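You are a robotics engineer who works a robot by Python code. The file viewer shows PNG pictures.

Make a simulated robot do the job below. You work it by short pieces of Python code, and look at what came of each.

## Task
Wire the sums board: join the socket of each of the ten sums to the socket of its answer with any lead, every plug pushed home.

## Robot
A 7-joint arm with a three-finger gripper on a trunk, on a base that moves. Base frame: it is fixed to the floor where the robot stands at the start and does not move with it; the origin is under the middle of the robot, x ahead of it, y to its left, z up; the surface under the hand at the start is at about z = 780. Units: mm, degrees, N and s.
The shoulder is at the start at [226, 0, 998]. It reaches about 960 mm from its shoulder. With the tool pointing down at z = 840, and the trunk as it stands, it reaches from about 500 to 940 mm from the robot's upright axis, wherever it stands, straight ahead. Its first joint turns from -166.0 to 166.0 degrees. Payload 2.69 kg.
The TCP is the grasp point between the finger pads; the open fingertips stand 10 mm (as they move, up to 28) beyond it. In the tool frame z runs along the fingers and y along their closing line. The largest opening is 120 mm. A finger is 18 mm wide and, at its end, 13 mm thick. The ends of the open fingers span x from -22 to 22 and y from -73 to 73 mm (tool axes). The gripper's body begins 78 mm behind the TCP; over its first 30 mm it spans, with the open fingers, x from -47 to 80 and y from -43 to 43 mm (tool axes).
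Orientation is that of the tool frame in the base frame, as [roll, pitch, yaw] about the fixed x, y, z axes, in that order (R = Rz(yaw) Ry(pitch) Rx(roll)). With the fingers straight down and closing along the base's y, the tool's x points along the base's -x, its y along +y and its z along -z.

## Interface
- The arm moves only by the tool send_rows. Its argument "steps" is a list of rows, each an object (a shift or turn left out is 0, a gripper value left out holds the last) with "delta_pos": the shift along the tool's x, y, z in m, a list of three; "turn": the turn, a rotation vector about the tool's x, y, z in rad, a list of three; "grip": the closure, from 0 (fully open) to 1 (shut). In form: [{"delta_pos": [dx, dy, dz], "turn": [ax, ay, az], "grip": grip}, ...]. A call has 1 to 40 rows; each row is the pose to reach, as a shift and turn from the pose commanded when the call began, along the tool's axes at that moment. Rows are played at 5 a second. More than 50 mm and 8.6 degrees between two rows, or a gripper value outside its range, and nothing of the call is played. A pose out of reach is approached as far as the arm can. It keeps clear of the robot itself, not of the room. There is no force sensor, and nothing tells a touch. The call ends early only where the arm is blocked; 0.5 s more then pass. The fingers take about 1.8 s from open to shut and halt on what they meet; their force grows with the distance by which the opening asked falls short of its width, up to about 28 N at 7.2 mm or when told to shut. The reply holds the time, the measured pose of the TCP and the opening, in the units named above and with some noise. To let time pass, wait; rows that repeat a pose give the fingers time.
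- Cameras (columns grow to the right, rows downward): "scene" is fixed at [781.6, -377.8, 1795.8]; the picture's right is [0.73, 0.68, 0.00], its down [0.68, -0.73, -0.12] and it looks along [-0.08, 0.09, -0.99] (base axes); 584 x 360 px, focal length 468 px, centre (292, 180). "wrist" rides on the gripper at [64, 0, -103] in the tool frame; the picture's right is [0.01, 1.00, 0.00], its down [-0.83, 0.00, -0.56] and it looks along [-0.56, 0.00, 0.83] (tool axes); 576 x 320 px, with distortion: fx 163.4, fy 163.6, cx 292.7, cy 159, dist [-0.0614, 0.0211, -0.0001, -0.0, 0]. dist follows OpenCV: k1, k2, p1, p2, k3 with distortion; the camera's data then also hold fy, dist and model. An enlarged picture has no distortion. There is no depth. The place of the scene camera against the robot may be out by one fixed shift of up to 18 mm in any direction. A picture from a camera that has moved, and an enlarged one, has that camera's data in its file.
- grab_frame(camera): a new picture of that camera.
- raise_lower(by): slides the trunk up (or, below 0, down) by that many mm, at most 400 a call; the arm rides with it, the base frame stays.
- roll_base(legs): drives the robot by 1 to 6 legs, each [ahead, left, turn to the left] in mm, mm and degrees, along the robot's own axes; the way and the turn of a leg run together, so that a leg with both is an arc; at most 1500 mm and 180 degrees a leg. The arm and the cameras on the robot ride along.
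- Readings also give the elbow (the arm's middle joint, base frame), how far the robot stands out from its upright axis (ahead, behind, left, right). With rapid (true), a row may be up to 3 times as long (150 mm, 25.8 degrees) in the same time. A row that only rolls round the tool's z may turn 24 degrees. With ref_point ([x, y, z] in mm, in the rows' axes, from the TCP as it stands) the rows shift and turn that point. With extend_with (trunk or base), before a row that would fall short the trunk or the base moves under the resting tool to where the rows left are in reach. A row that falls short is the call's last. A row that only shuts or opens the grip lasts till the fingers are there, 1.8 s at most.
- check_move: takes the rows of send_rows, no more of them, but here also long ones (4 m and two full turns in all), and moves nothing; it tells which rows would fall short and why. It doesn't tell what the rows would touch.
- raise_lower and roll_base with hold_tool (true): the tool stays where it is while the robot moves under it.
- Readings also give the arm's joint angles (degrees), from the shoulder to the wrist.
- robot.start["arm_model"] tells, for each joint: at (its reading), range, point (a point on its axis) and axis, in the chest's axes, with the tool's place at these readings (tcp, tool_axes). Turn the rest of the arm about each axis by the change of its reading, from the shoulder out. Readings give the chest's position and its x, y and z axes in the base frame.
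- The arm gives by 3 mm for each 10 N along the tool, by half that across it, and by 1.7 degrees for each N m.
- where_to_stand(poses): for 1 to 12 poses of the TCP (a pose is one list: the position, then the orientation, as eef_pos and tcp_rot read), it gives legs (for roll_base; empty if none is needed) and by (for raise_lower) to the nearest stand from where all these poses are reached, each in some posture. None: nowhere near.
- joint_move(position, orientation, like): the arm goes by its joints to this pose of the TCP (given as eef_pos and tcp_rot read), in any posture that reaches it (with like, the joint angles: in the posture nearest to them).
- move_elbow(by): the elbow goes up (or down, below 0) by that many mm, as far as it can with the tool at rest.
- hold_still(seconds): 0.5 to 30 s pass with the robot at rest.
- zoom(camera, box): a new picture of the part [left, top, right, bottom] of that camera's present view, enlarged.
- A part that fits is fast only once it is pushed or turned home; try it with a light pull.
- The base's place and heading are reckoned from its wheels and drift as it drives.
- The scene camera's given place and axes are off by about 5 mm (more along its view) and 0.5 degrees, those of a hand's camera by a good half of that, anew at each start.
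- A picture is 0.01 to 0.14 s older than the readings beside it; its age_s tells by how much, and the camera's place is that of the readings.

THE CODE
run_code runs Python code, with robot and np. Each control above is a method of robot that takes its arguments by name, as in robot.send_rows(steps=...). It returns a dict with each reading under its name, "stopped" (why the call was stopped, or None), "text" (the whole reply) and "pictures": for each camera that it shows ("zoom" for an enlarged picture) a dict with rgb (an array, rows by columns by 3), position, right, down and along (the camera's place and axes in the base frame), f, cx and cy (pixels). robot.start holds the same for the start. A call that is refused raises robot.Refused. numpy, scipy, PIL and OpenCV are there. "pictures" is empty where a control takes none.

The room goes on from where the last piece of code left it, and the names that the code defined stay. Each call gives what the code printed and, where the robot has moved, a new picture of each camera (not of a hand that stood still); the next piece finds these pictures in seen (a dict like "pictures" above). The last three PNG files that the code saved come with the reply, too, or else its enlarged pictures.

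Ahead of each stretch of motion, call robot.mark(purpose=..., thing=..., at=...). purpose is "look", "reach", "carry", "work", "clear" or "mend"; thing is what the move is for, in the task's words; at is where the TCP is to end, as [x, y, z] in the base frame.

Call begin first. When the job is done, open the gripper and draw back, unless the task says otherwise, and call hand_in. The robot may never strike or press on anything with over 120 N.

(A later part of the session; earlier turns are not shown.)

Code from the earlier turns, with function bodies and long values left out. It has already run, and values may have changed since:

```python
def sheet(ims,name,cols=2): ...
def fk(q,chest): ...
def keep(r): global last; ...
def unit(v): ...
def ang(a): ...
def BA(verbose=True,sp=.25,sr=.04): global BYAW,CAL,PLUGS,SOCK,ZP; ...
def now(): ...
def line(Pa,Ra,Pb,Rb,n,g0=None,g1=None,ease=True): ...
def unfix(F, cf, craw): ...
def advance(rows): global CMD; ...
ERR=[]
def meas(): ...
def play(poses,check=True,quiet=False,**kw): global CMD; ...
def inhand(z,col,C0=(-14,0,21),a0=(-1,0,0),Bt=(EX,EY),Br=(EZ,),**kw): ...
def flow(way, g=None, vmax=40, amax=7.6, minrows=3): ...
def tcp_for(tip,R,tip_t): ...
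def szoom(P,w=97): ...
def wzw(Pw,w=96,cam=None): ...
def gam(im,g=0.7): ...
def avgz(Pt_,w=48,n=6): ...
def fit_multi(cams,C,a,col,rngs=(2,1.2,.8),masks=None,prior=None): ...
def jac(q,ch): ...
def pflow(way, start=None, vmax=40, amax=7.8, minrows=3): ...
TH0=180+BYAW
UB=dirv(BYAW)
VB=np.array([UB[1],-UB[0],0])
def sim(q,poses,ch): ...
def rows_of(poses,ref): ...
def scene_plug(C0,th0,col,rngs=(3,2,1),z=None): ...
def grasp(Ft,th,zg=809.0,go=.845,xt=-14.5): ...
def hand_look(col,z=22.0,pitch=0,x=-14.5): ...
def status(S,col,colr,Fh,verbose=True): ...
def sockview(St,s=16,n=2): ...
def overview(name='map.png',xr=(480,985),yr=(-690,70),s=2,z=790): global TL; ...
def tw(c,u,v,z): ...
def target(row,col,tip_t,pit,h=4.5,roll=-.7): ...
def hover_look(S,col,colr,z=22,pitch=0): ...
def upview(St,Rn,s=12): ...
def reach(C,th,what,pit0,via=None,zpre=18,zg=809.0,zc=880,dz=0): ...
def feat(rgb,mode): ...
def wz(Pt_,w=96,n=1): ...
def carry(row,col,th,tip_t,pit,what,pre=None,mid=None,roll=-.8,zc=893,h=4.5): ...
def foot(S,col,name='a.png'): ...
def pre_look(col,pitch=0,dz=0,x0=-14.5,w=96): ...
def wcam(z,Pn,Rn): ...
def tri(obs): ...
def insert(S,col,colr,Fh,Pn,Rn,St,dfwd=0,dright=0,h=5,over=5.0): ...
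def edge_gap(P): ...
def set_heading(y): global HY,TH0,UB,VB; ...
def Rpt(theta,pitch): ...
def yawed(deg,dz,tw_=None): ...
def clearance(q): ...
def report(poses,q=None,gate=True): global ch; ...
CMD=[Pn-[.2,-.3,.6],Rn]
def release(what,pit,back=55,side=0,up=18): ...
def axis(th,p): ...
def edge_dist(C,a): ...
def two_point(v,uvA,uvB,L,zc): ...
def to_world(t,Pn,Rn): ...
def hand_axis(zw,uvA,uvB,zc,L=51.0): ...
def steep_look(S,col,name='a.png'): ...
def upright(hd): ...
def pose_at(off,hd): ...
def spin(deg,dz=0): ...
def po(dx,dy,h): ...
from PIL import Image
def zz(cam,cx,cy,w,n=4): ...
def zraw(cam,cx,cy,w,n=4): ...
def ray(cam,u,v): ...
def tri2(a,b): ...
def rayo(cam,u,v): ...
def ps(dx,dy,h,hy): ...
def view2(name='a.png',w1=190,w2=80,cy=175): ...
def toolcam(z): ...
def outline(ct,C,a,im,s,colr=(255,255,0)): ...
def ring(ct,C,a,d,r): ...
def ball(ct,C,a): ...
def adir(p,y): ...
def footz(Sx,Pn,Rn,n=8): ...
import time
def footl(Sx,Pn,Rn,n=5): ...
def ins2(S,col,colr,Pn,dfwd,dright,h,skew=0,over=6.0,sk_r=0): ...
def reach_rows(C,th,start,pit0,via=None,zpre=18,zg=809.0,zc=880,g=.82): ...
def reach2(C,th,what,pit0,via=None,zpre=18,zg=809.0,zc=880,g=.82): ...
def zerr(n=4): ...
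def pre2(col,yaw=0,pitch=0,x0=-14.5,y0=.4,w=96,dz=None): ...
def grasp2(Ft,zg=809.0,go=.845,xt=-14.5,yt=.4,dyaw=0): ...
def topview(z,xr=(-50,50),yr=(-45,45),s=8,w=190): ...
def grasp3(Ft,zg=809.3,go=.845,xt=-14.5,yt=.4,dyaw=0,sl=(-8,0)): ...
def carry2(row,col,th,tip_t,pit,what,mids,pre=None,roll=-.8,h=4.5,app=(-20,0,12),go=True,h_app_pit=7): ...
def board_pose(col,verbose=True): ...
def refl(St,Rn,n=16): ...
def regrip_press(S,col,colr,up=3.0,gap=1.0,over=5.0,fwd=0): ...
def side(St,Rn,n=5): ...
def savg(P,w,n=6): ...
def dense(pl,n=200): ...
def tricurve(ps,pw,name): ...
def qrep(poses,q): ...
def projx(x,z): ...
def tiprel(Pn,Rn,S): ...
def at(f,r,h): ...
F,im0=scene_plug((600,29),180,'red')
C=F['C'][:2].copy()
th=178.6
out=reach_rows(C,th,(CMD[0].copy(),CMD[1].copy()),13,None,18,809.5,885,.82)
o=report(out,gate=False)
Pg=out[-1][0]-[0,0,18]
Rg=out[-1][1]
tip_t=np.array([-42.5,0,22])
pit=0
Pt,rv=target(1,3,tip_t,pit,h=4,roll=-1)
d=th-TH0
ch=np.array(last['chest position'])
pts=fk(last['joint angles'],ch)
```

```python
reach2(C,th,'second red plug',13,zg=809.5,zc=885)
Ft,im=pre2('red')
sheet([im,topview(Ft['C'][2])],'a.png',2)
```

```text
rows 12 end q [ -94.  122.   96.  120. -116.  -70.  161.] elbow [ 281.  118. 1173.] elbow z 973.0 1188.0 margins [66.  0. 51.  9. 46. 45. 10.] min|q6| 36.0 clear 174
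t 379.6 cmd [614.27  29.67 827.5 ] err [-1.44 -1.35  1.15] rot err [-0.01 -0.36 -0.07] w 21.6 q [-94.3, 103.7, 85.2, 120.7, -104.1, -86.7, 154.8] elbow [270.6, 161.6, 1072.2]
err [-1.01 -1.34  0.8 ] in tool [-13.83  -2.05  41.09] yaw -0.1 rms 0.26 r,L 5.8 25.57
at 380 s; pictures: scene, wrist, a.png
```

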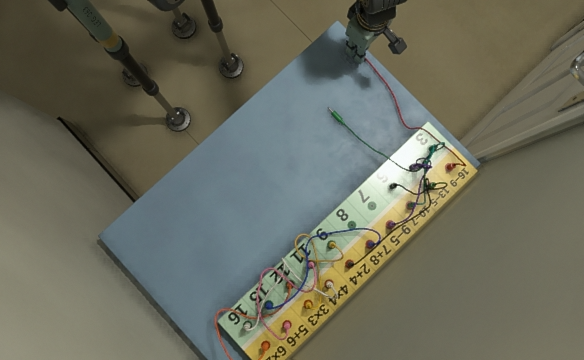

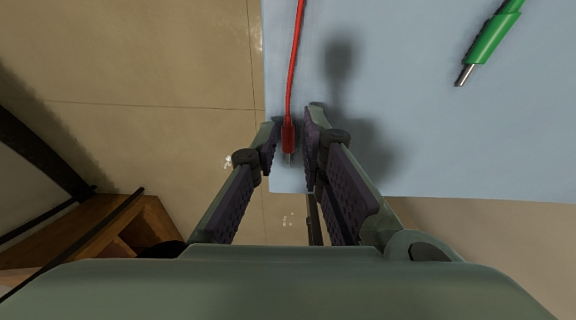

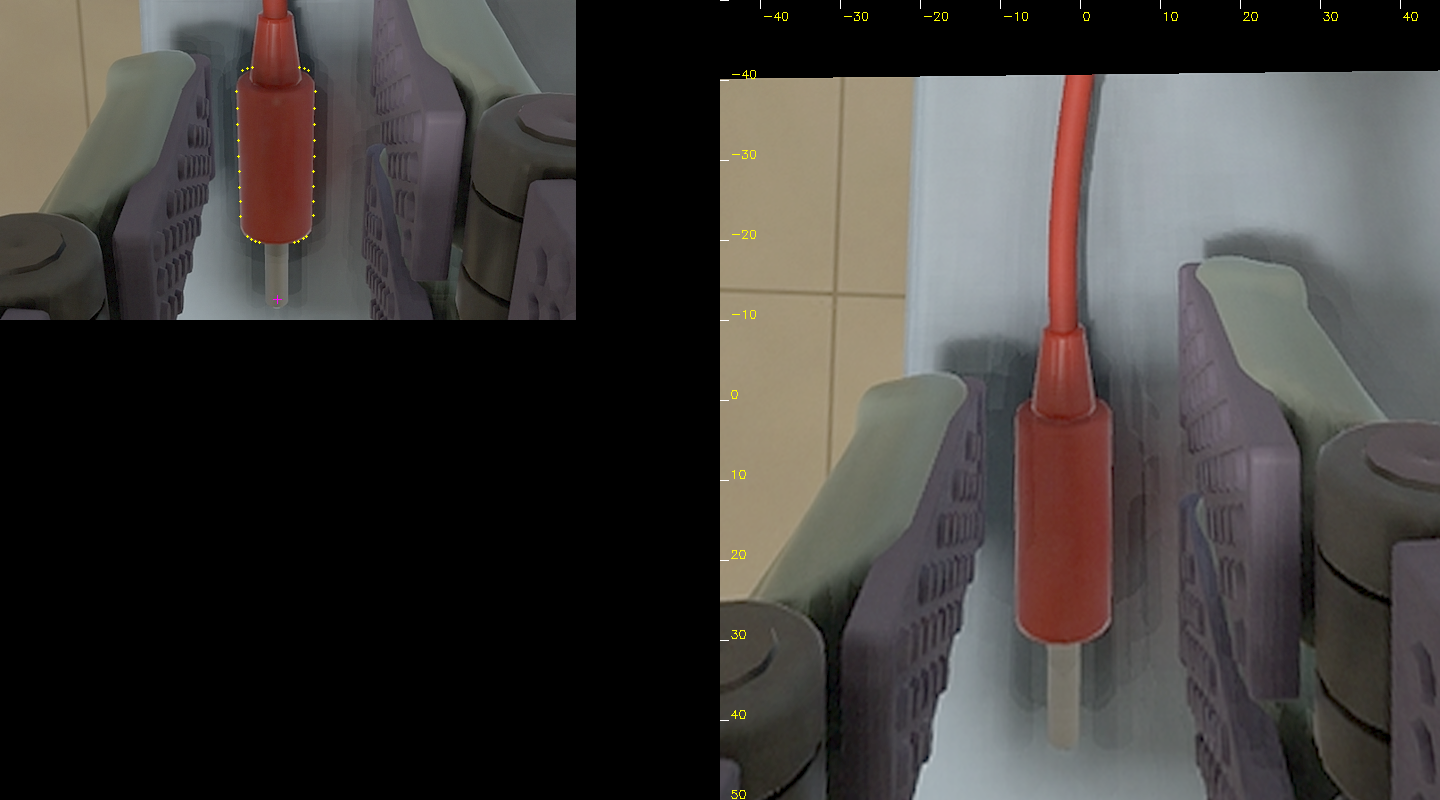

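```python
grasp2(Ft,zg=809.0,go=.845,xt=-15,yt=.4,dyaw=0)
Fh,im=hand_look('red',z=22.0,pitch=0,x=-15); Image.fromarray(im).save('a.png')
overview(xr=(640,985),yr=(-340,50),s=3.2,z=822)
```

```text
t 381.2 cmd [615.49  32.09 809.  ] err [-0.68 -1.17 -0.71] rot err [ 0.01 -0.28  0.05] w 11.7 q [-93.7, 102.6, 88.0, 120.7, -101.8, -85.0, 154.8] elbow [281.5, 162.4, 1064.4]
in hand [-16.19   0.34  22.  ] [-1.   -0.01  0.  ] rms 0.32 r,L 5.75 25.49
at 381 s; pictures: scene, wrist, a.png, map.png
```

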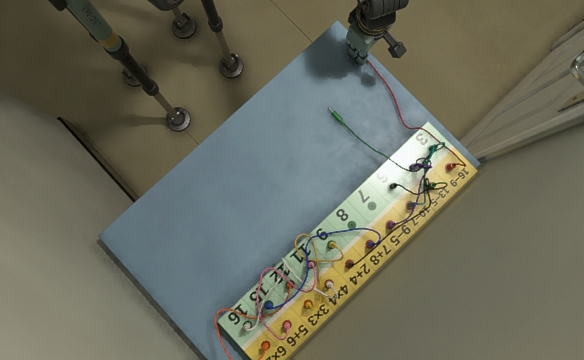

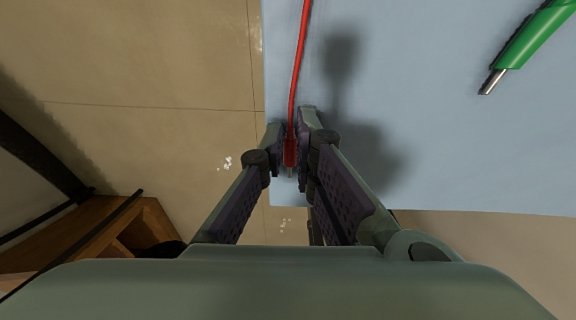

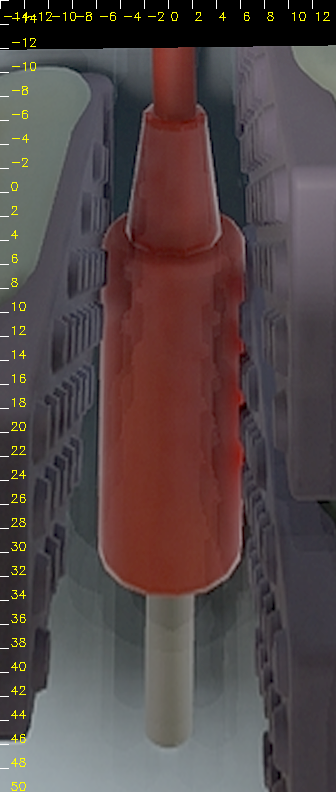

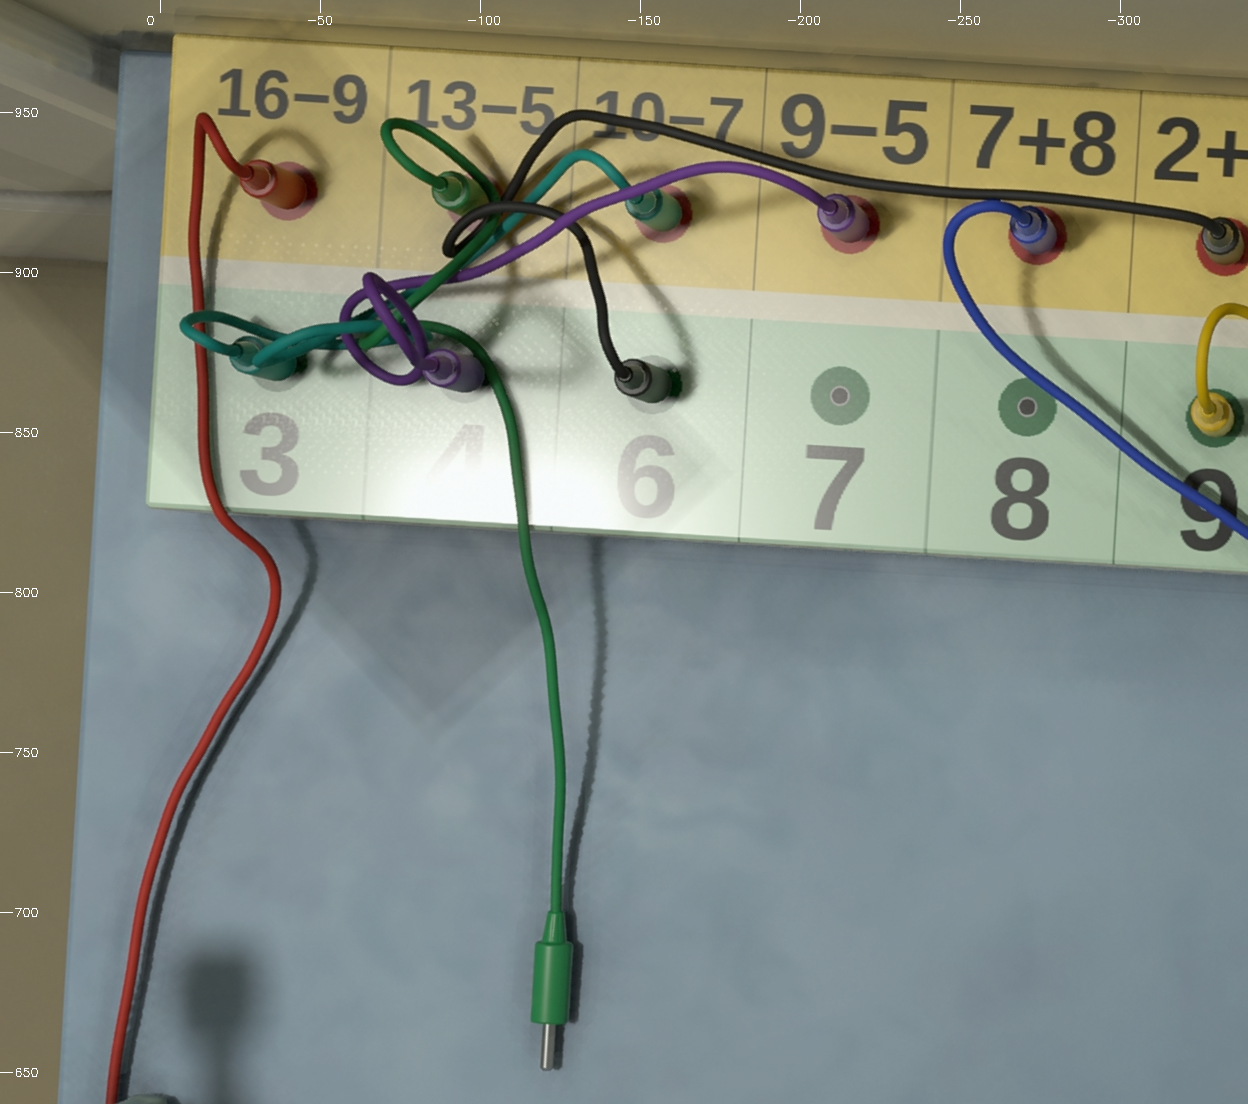

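```python
tip_t=np.array([-43.5,0.0,21.1]); pit=1.5; S=SOCK[1,3]; th=ang(-CMD[1][:,0])%360; print(th)
carry2(1,3,th,tip_t,pit,'red plug to the socket of 7',mids=[(700,-85,872,.5,62),(775,-188,882,.2,24)],pre=(6,-8,28),app=(-22,0,8),roll=-.8,h=4.2,h_app_pit=4)
Pn,Rn,St,Fh=hover_look(S,3,'red',21.1,0); print('tip rel',tiprel(Pn,Rn,S))
overview(xr=(640,985),yr=(-340,50),s=3.2,z=822)
```

```text
178.5999999999999
rows 14 end q [-68.  74. 103. 132.  18. -62.  91.] elbow [426. 117. 882.] elbow z 882.0 1083.0 margins [71. 19. 44.  4. 60. 29. 17.] min|q6| 62.0 clear 93
t 384.6 cmd [ 841.67 -210.36  868.81] err [-0.33 -0.4  -0.4 ] rot err [-0.15  0.03 -0.12] w 11.7 q [-68.1, 74.6, 103.2, 131.6, 18.0, -61.8, 90.8] elbow [426.1, 116.0, 882.3]
discs [(0, 6), (0, 8), (1, 3), (1, 6), (1, 7)] res [0.08 0.06 0.02 0.07 0.07] tcp-cmd [0.26 0.01 0.55] sd [0.19 0.13 0.18] rot-cmd [-0.11  0.06 -0.06]
socket in tool [-48.24  -0.16  21.01]
in hand [-15.21  -0.02  21.1 ] [-1.  0.  0.] rms 0.36 r,L 5.62 25.8
tip rel [0.22 0.09 4.74]
at 385 s; pictures: scene, wrist, a.png, map.png
```

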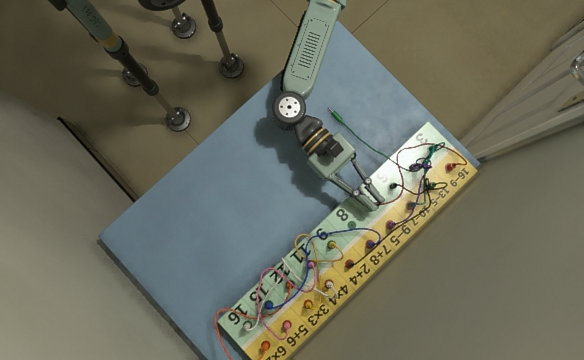

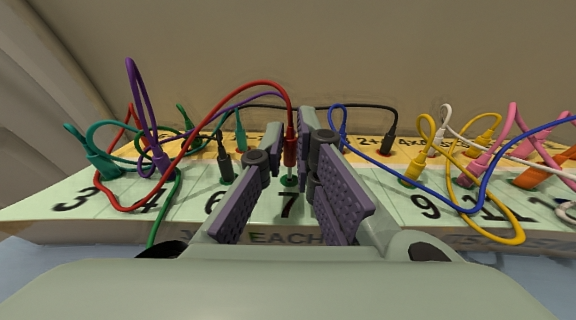

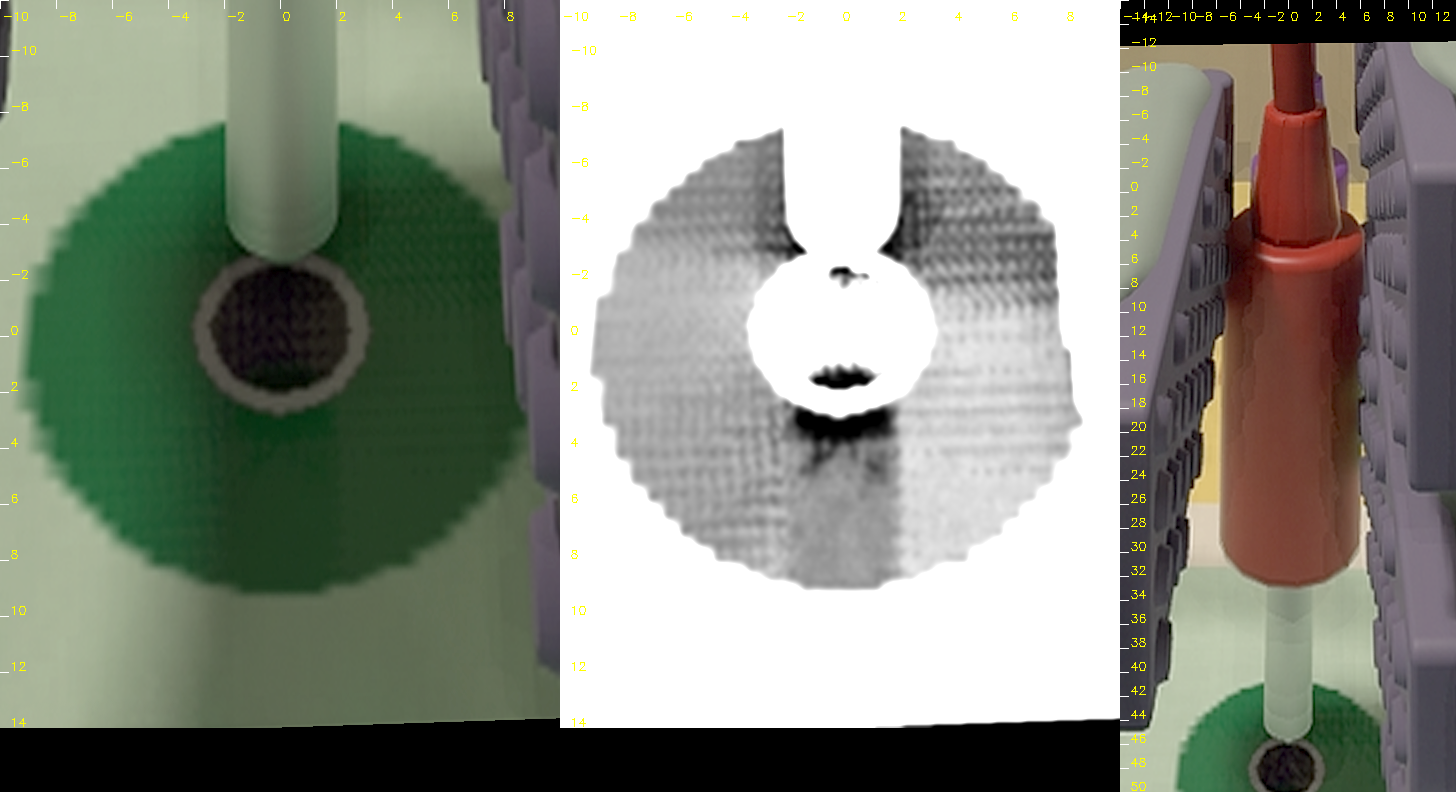

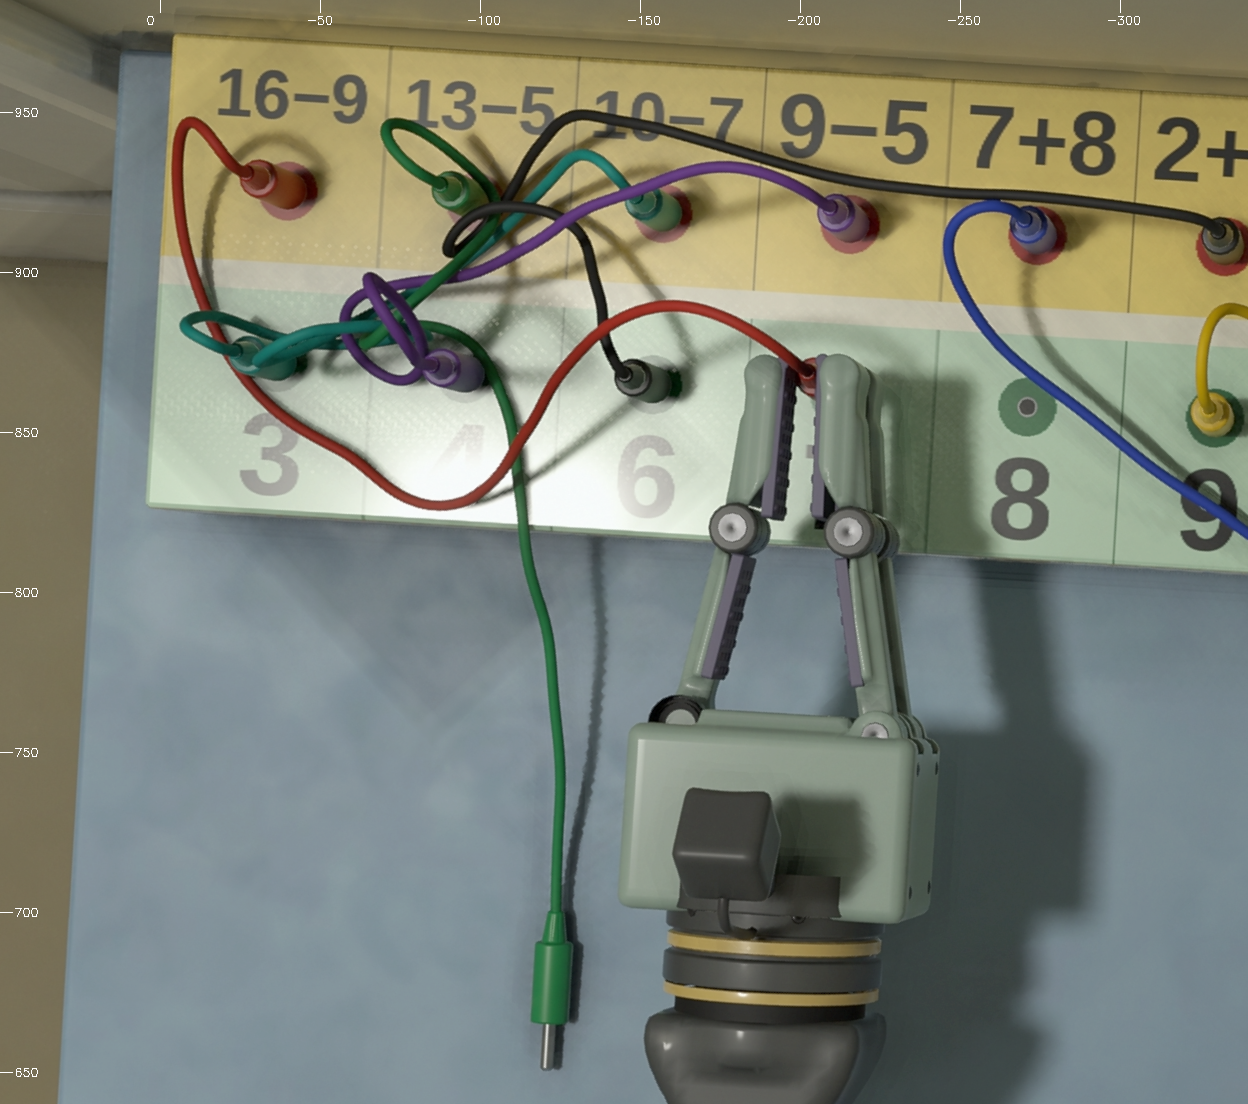

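```python
refl(St,Rn); c=avgz(St,40,1); d_=Rn@unit(St-c['position']); print('el',np.degrees(np.arcsin(-d_[2])))
```

```text
el 42.76139449505247
at 385 s; pictures: a.png
```

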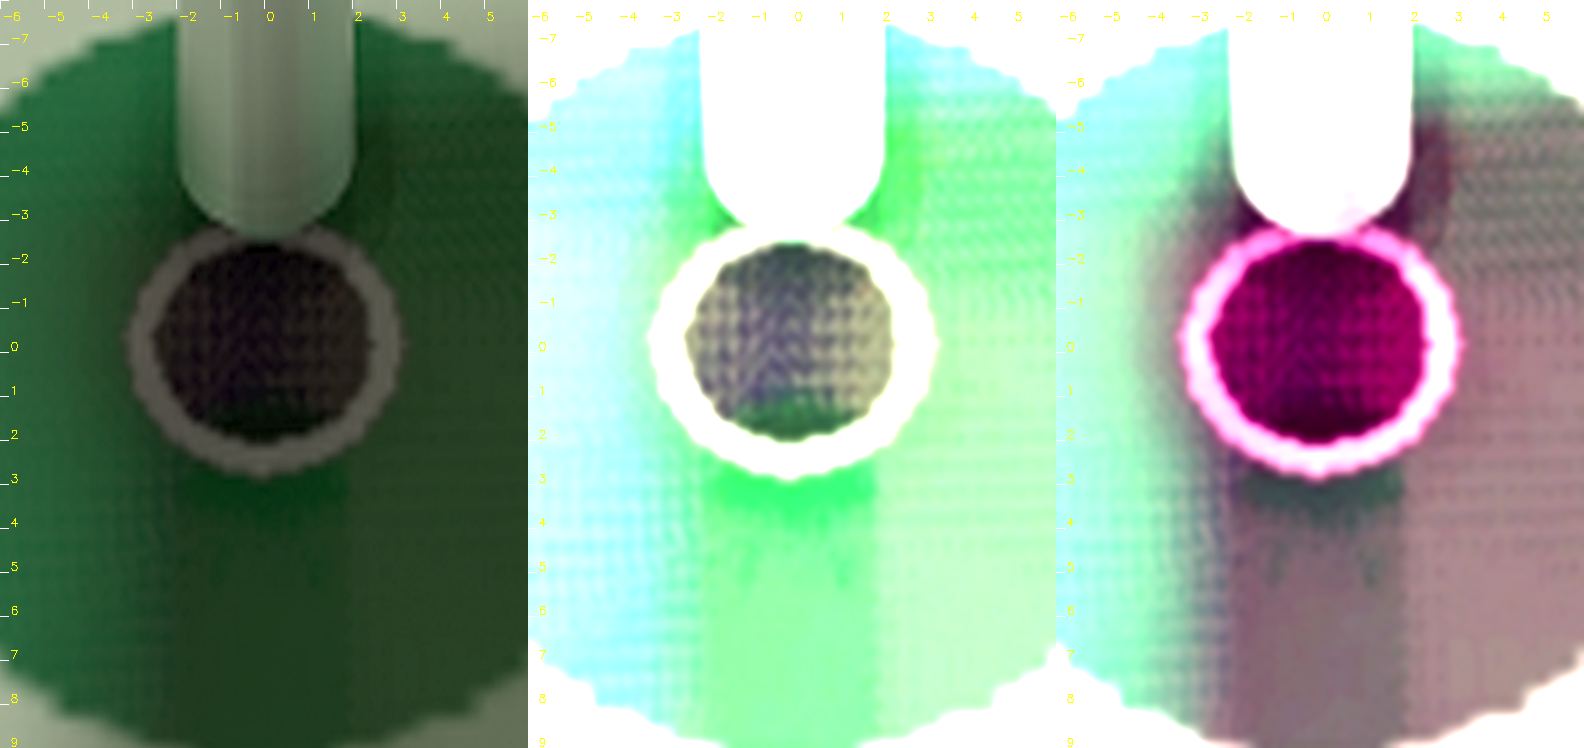

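```python
ins2(S,3,'red',Pn,-0.65,0.0,3.7,skew=-1.0)
```

```text
entry lag 1.31 socket in tool [-39.96  -0.05  20.91]
press lag 5.49 socket in tool [-29.32   0.1   21.65]
pull lag -1.05 socket in tool [-29.31   0.07  21.9 ] t 388.0 elbow [425.2, 116.4, 871.2]
at 388 s; pictures: scene, wrist, a.png
```

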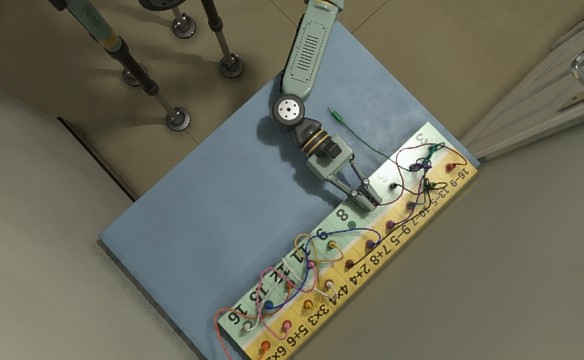

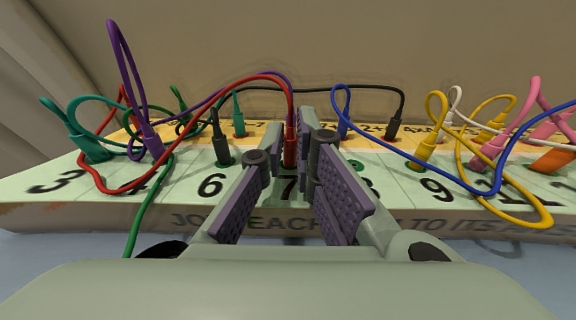

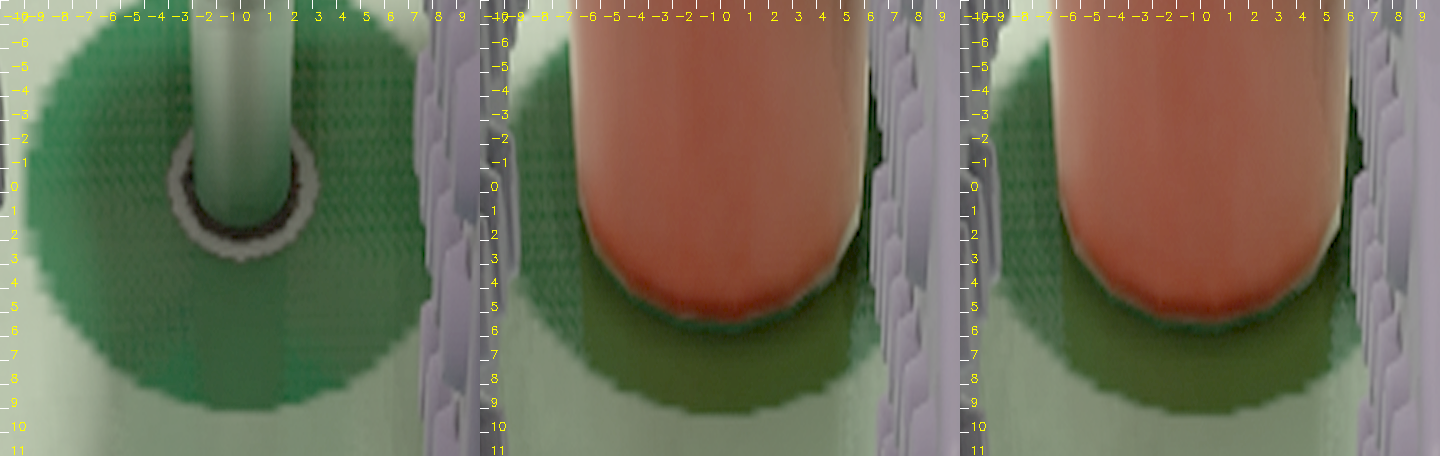

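```python
Pn,Rn,obs=board_pose(3); St=Rn.T@(S-Pn); print(St)
a=footz(S,Pn,Rn,12); b=side(St,Rn)
Hh=max(a.shape[0],b.shape[0]); pad=lambda x:np.pad(x,((0,Hh-x.shape[0]),(0,0),(0,0)))
Image.fromarray(np.hstack([pad(a),pad(b)])).save('a.png')
ims=[footl(SOCK[1,k],Pn,Rn) for k in (0,1,2,5)]; sheet(ims,'b.png',4)
```

```text
discs [(0, 5), (0, 7), (1, 2), (1, 4), (1, 5), (1, 6), (1, 7)] res [0.09 0.09 0.02 0.16 0.08 0.07 0.11] tcp-cmd [ 0.56 -0.12 -0.49] sd [0.12 0.13 0.13] rot-cmd [-0.06  0.18  0.04]
[-29.31   0.09  21.9 ]
el 37.1
at 388 s; pictures: a.png, b.png
```

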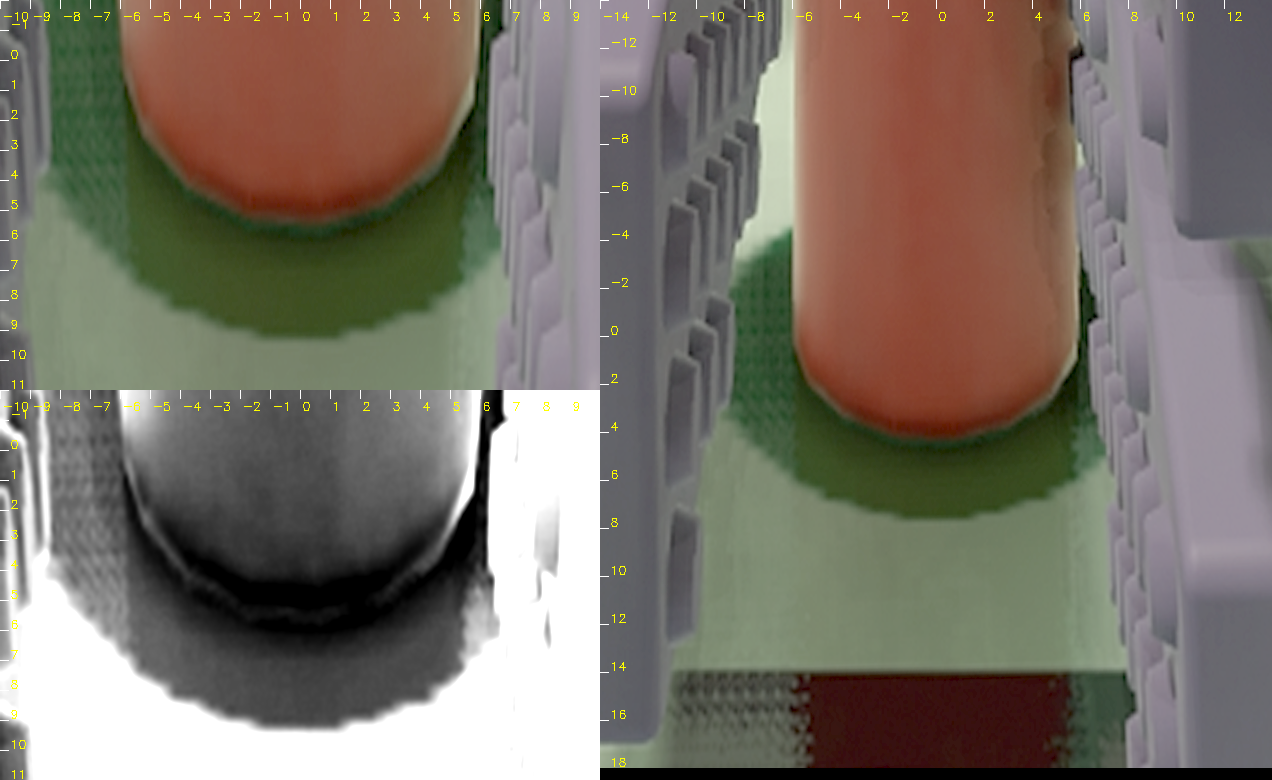

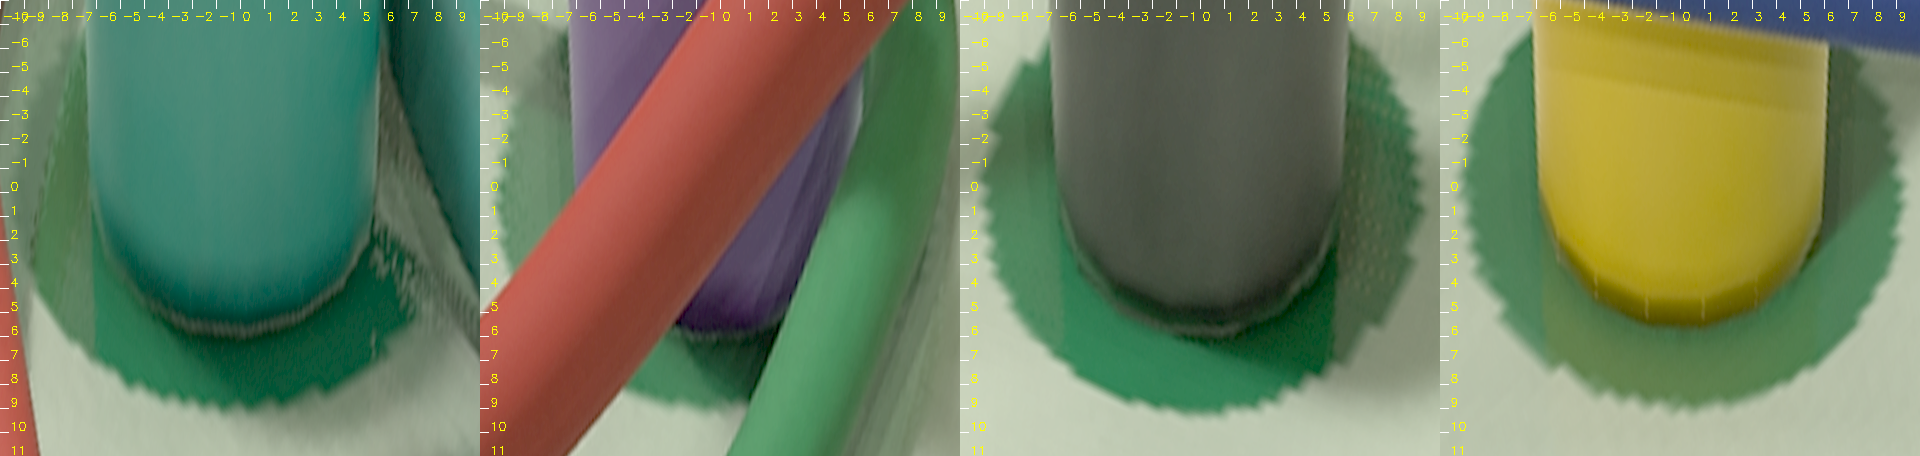

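```python
Ra=CMD[1].copy(); bias=0.55; zseat=Pn[2]-bias
P1=CMD[0]+UB*1.0; P1[2]=zseat-7.0
robot.mark(purpose='work',thing='push the red plug fully home',at=[P1[0],P1[1],zseat])
play(line(CMD[0],Ra,P1,Ra,3,1,1),quiet=True)
Pn,Rn,obs=board_pose(3,verbose=False); ims=[footl(S,Pn,Rn)]; print('press lag',Pn[2]-CMD[0][2]-bias,Rn.T@(S-Pn))
Pp=CMD[0].copy(); Pp[2]=Pn[2]-bias+1.4
play(line(CMD[0],Ra,Pp,Ra,2,1,1),quiet=True)
Pn,Rn,obs=board_pose(3,verbose=False); ims.append(footl(S,Pn,Rn)); print('pull lag',Pn[2]-CMD[0][2]-bias,Rn.T@(S-Pn)); sheet(ims,'a.png',2)
Image.fromarray(footz(S,Pn,Rn,12)).save('b.png')
```

```text
press lag 6.7002833306293725 [-29.29  -0.04  22.06]
pull lag -1.2243226179856947 [-29.13  -0.18  21.4 ]
el 37.4
at 389 s; pictures: scene, wrist, a.png, b.png
```

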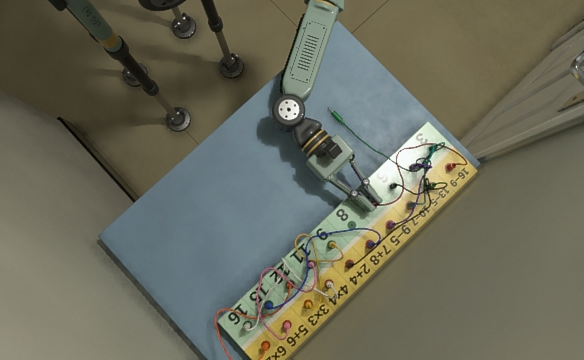

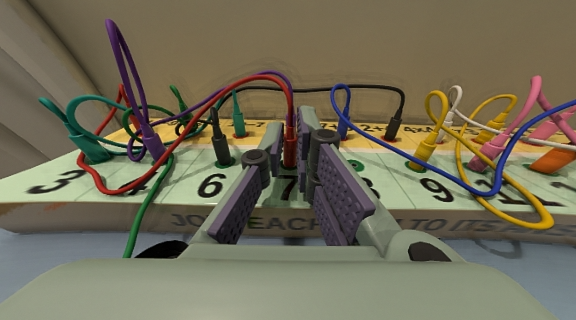

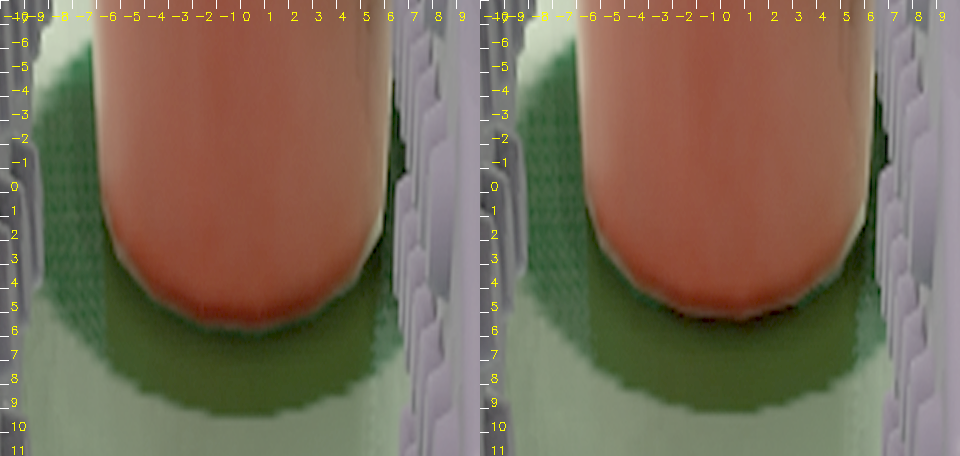

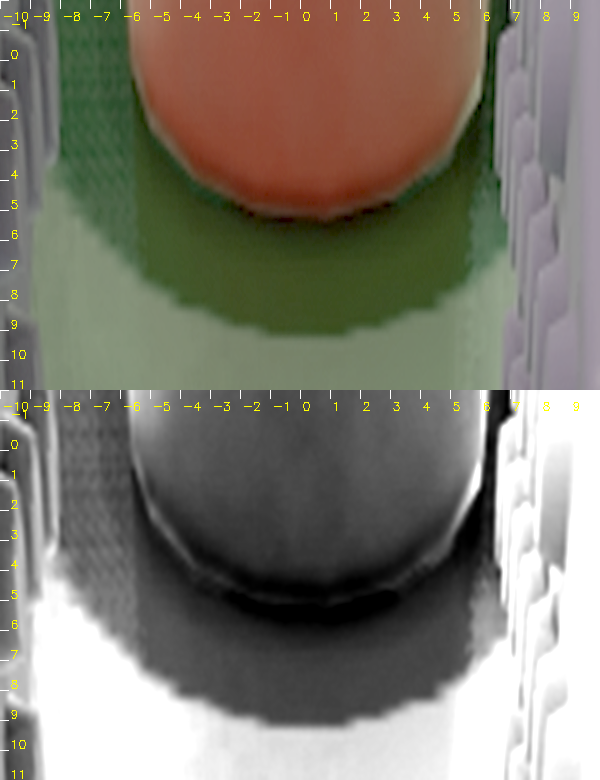

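```python
F,im0=scene_plug((677,-114),177,'green'); Image.fromarray(im0).save('a.png')
release('red plug in 7',1.5,back=48,up=30)
time.sleep(.5)
Pn,Rn,obs=board_pose(3); sheet([footl(SOCK[1,k],Pn,Rn) for k in (2,3,5)],'b.png',3)
overview(xr=(640,985),yr=(-340,50),s=3.2,z=822)
```

```text
scene fit [ 674.54 -113.25  787.71] 176.3 rms 0.35
rows 5 end q [-72.  79. 101. 141.   7. -67.  95.] elbow [407. 134. 913.] elbow z 871.0 913.0 margins [ 92.  45.  41.   6. 143.  48.  77.] min|q6| 61.0 clear 75
t 391.2 cmd [ 793.11 -207.48  881.06] err [-0.12 -0.24  1.1 ] rot err [-0.03  0.06  0.16] w 21.5 q [-71.7, 79.6, 101.3, 141.6, 6.5, -67.8, 94.6] elbow [407.7, 136.7, 914.3]
discs [(0, 2), (0, 3), (0, 5), (0, 6), (0, 7), (1, 3), (1, 6), (1, 7), (1, 8)] res [0.1  0.06 0.04 0.03 0.05 0.09 0.07 0.04 0.05] tcp-cmd [ 0.05 -0.33  0.79] sd [0.16 0.15 0.18] rot-cmd [0.02 0.08 0.21]
at 391 s; pictures: scene, wrist, a.png, b.png, map.png
```

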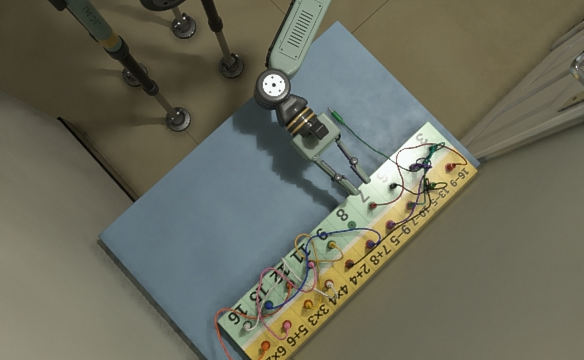

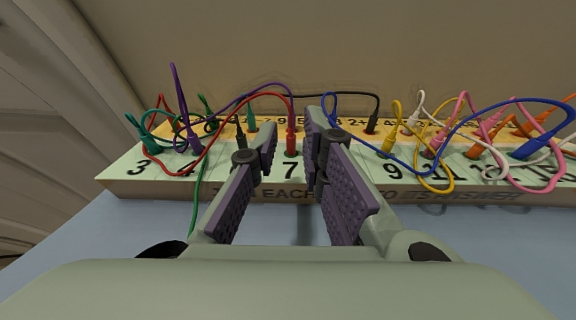

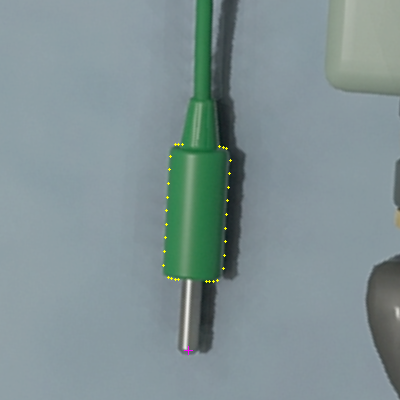

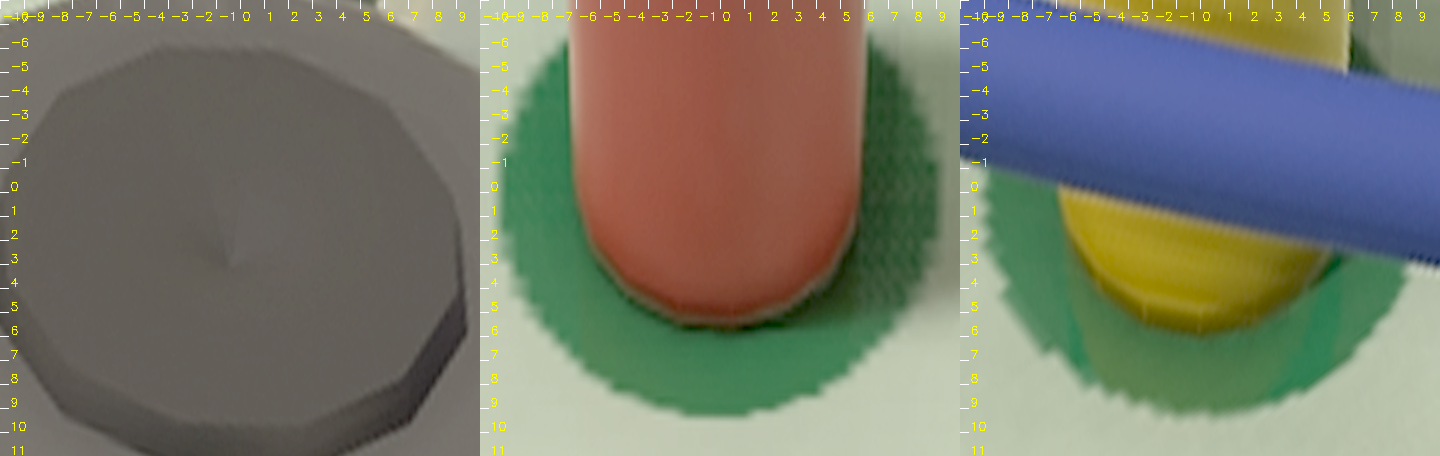

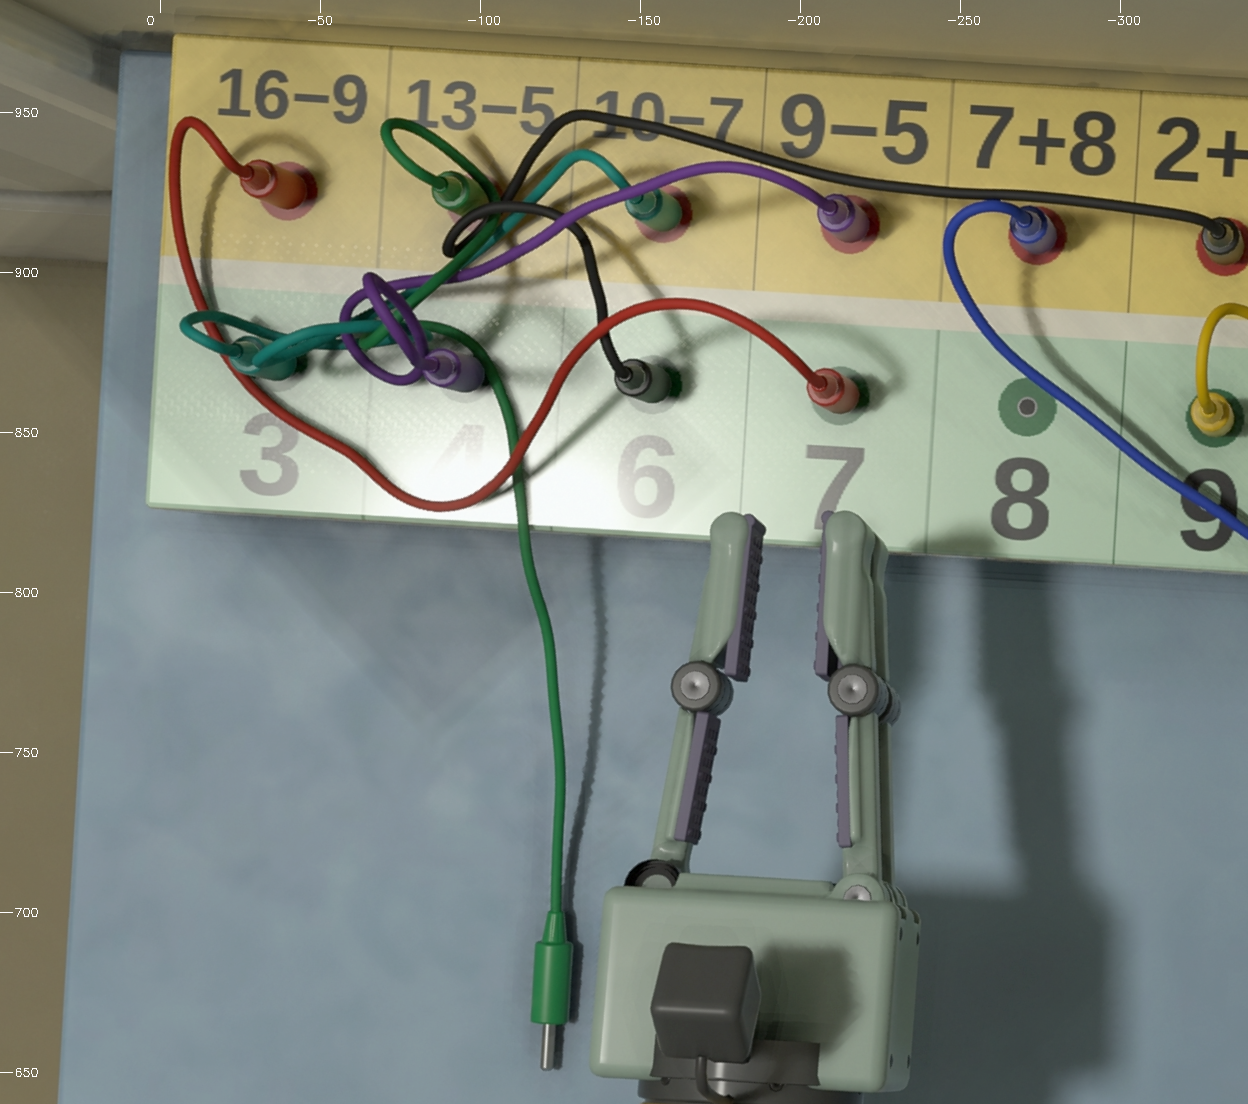

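```python
C=F['C'][:2].copy(); th=176.3
reach2(C,th,'second green plug',7.5,zg=809.5,zc=885)
Ft,im=pre2('green',pitch=-2)
sheet([im,topview(Ft['C'][2])],'a.png',2)
```

```text
rows 12 end q [ -70.  102.   85.  117. -103.  -89.  136.] elbow [ 420.  127. 1064.] elbow z 935.0 1086.0 margins [90. 19. 49.  3. 60. 26. 36.] min|q6| 68.0 clear 153
t 394.0 cmd [ 689.01 -114.19  827.5 ] err [-0.89 -1.66 -0.62] rot err [-0.1  -0.29 -0.03] w 21.5 q [-69.8, 101.6, 85.0, 117.1, -102.5, -88.9, 136.2] elbow [420.4, 129.3, 1058.8]
err [-0.86 -2.4  -0.83] in tool [-14.32  -1.38  39.46] yaw -0.3 rms 0.34 r,L 5.73 25.46
at 394 s; pictures: scene, wrist, a.png
```

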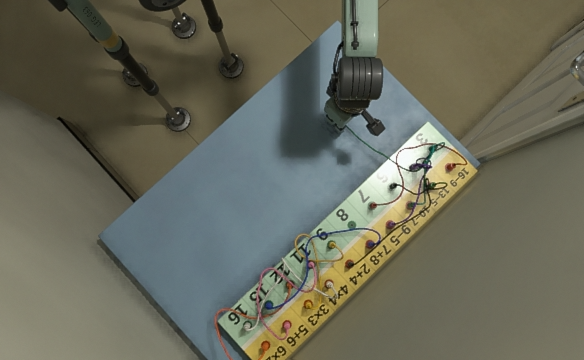

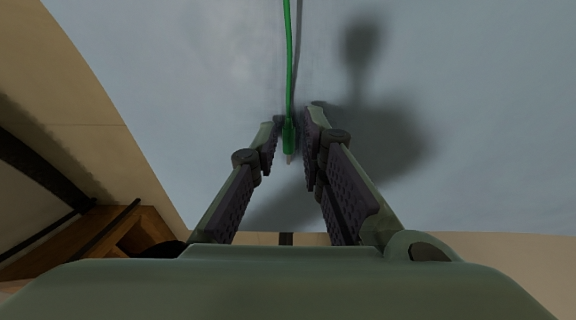

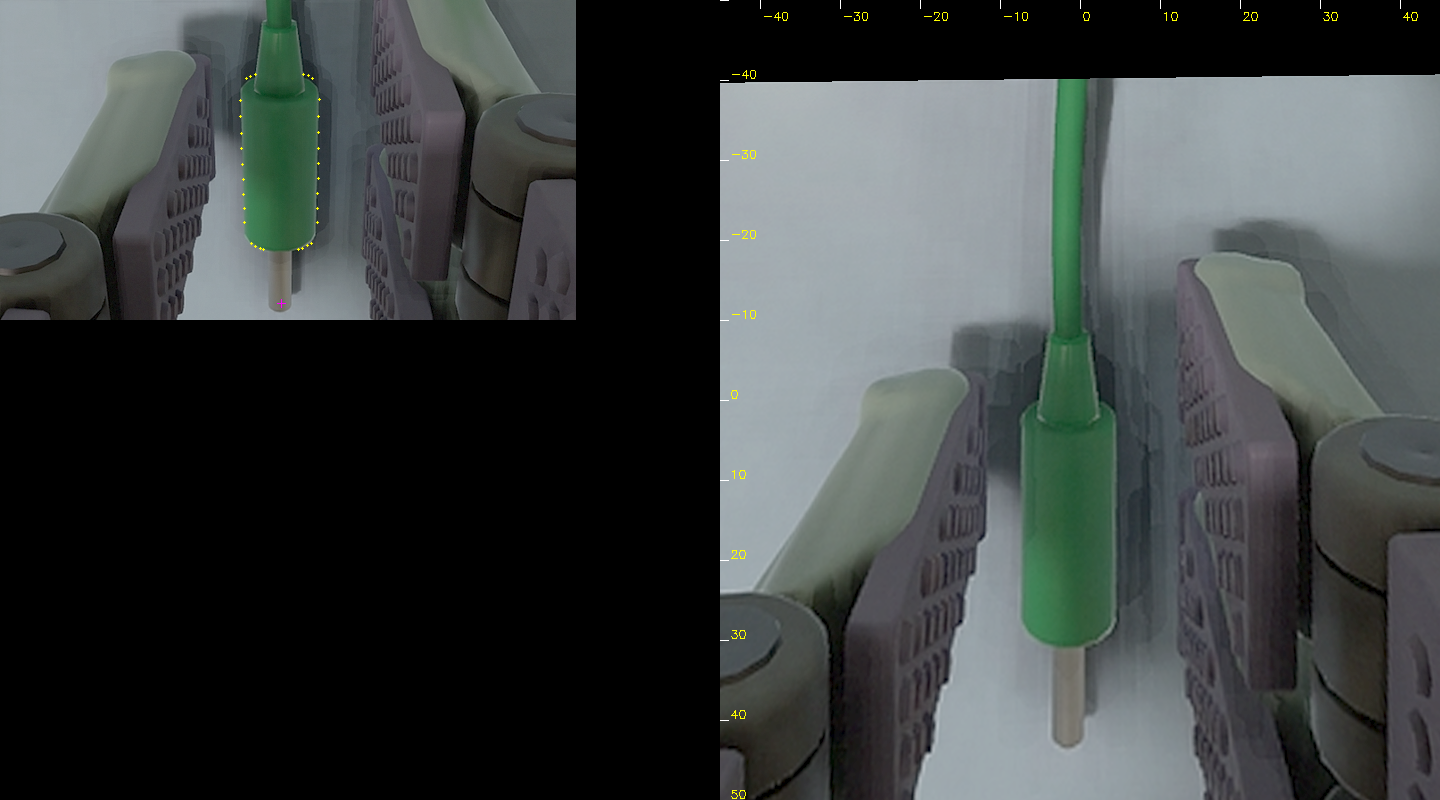

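```python
grasp2(Ft,zg=809.3,go=.845,xt=-15,yt=.4,dyaw=0)
Fh,im=hand_look('green',z=21.5,pitch=-1,x=-15); Image.fromarray(im).save('a.png'); print(zerr())
```

```text
t 395.7 cmd [ 689.8  -112.46  809.3 ] err [-0.14 -2.07  0.05] rot err [-0.03 -0.17  0.04] w 11.8 q [-69.7, 100.8, 87.3, 117.2, -100.7, -87.3, 136.3] elbow [422.7, 129.8, 1055.0]
in hand [-15.43   0.28  21.5 ] [-1.   -0.01  0.02] rms 0.4 r,L 5.64 25.25
[ 0.62 -2.29  0.4 ]
at 396 s; pictures: scene, wrist, a.png
```

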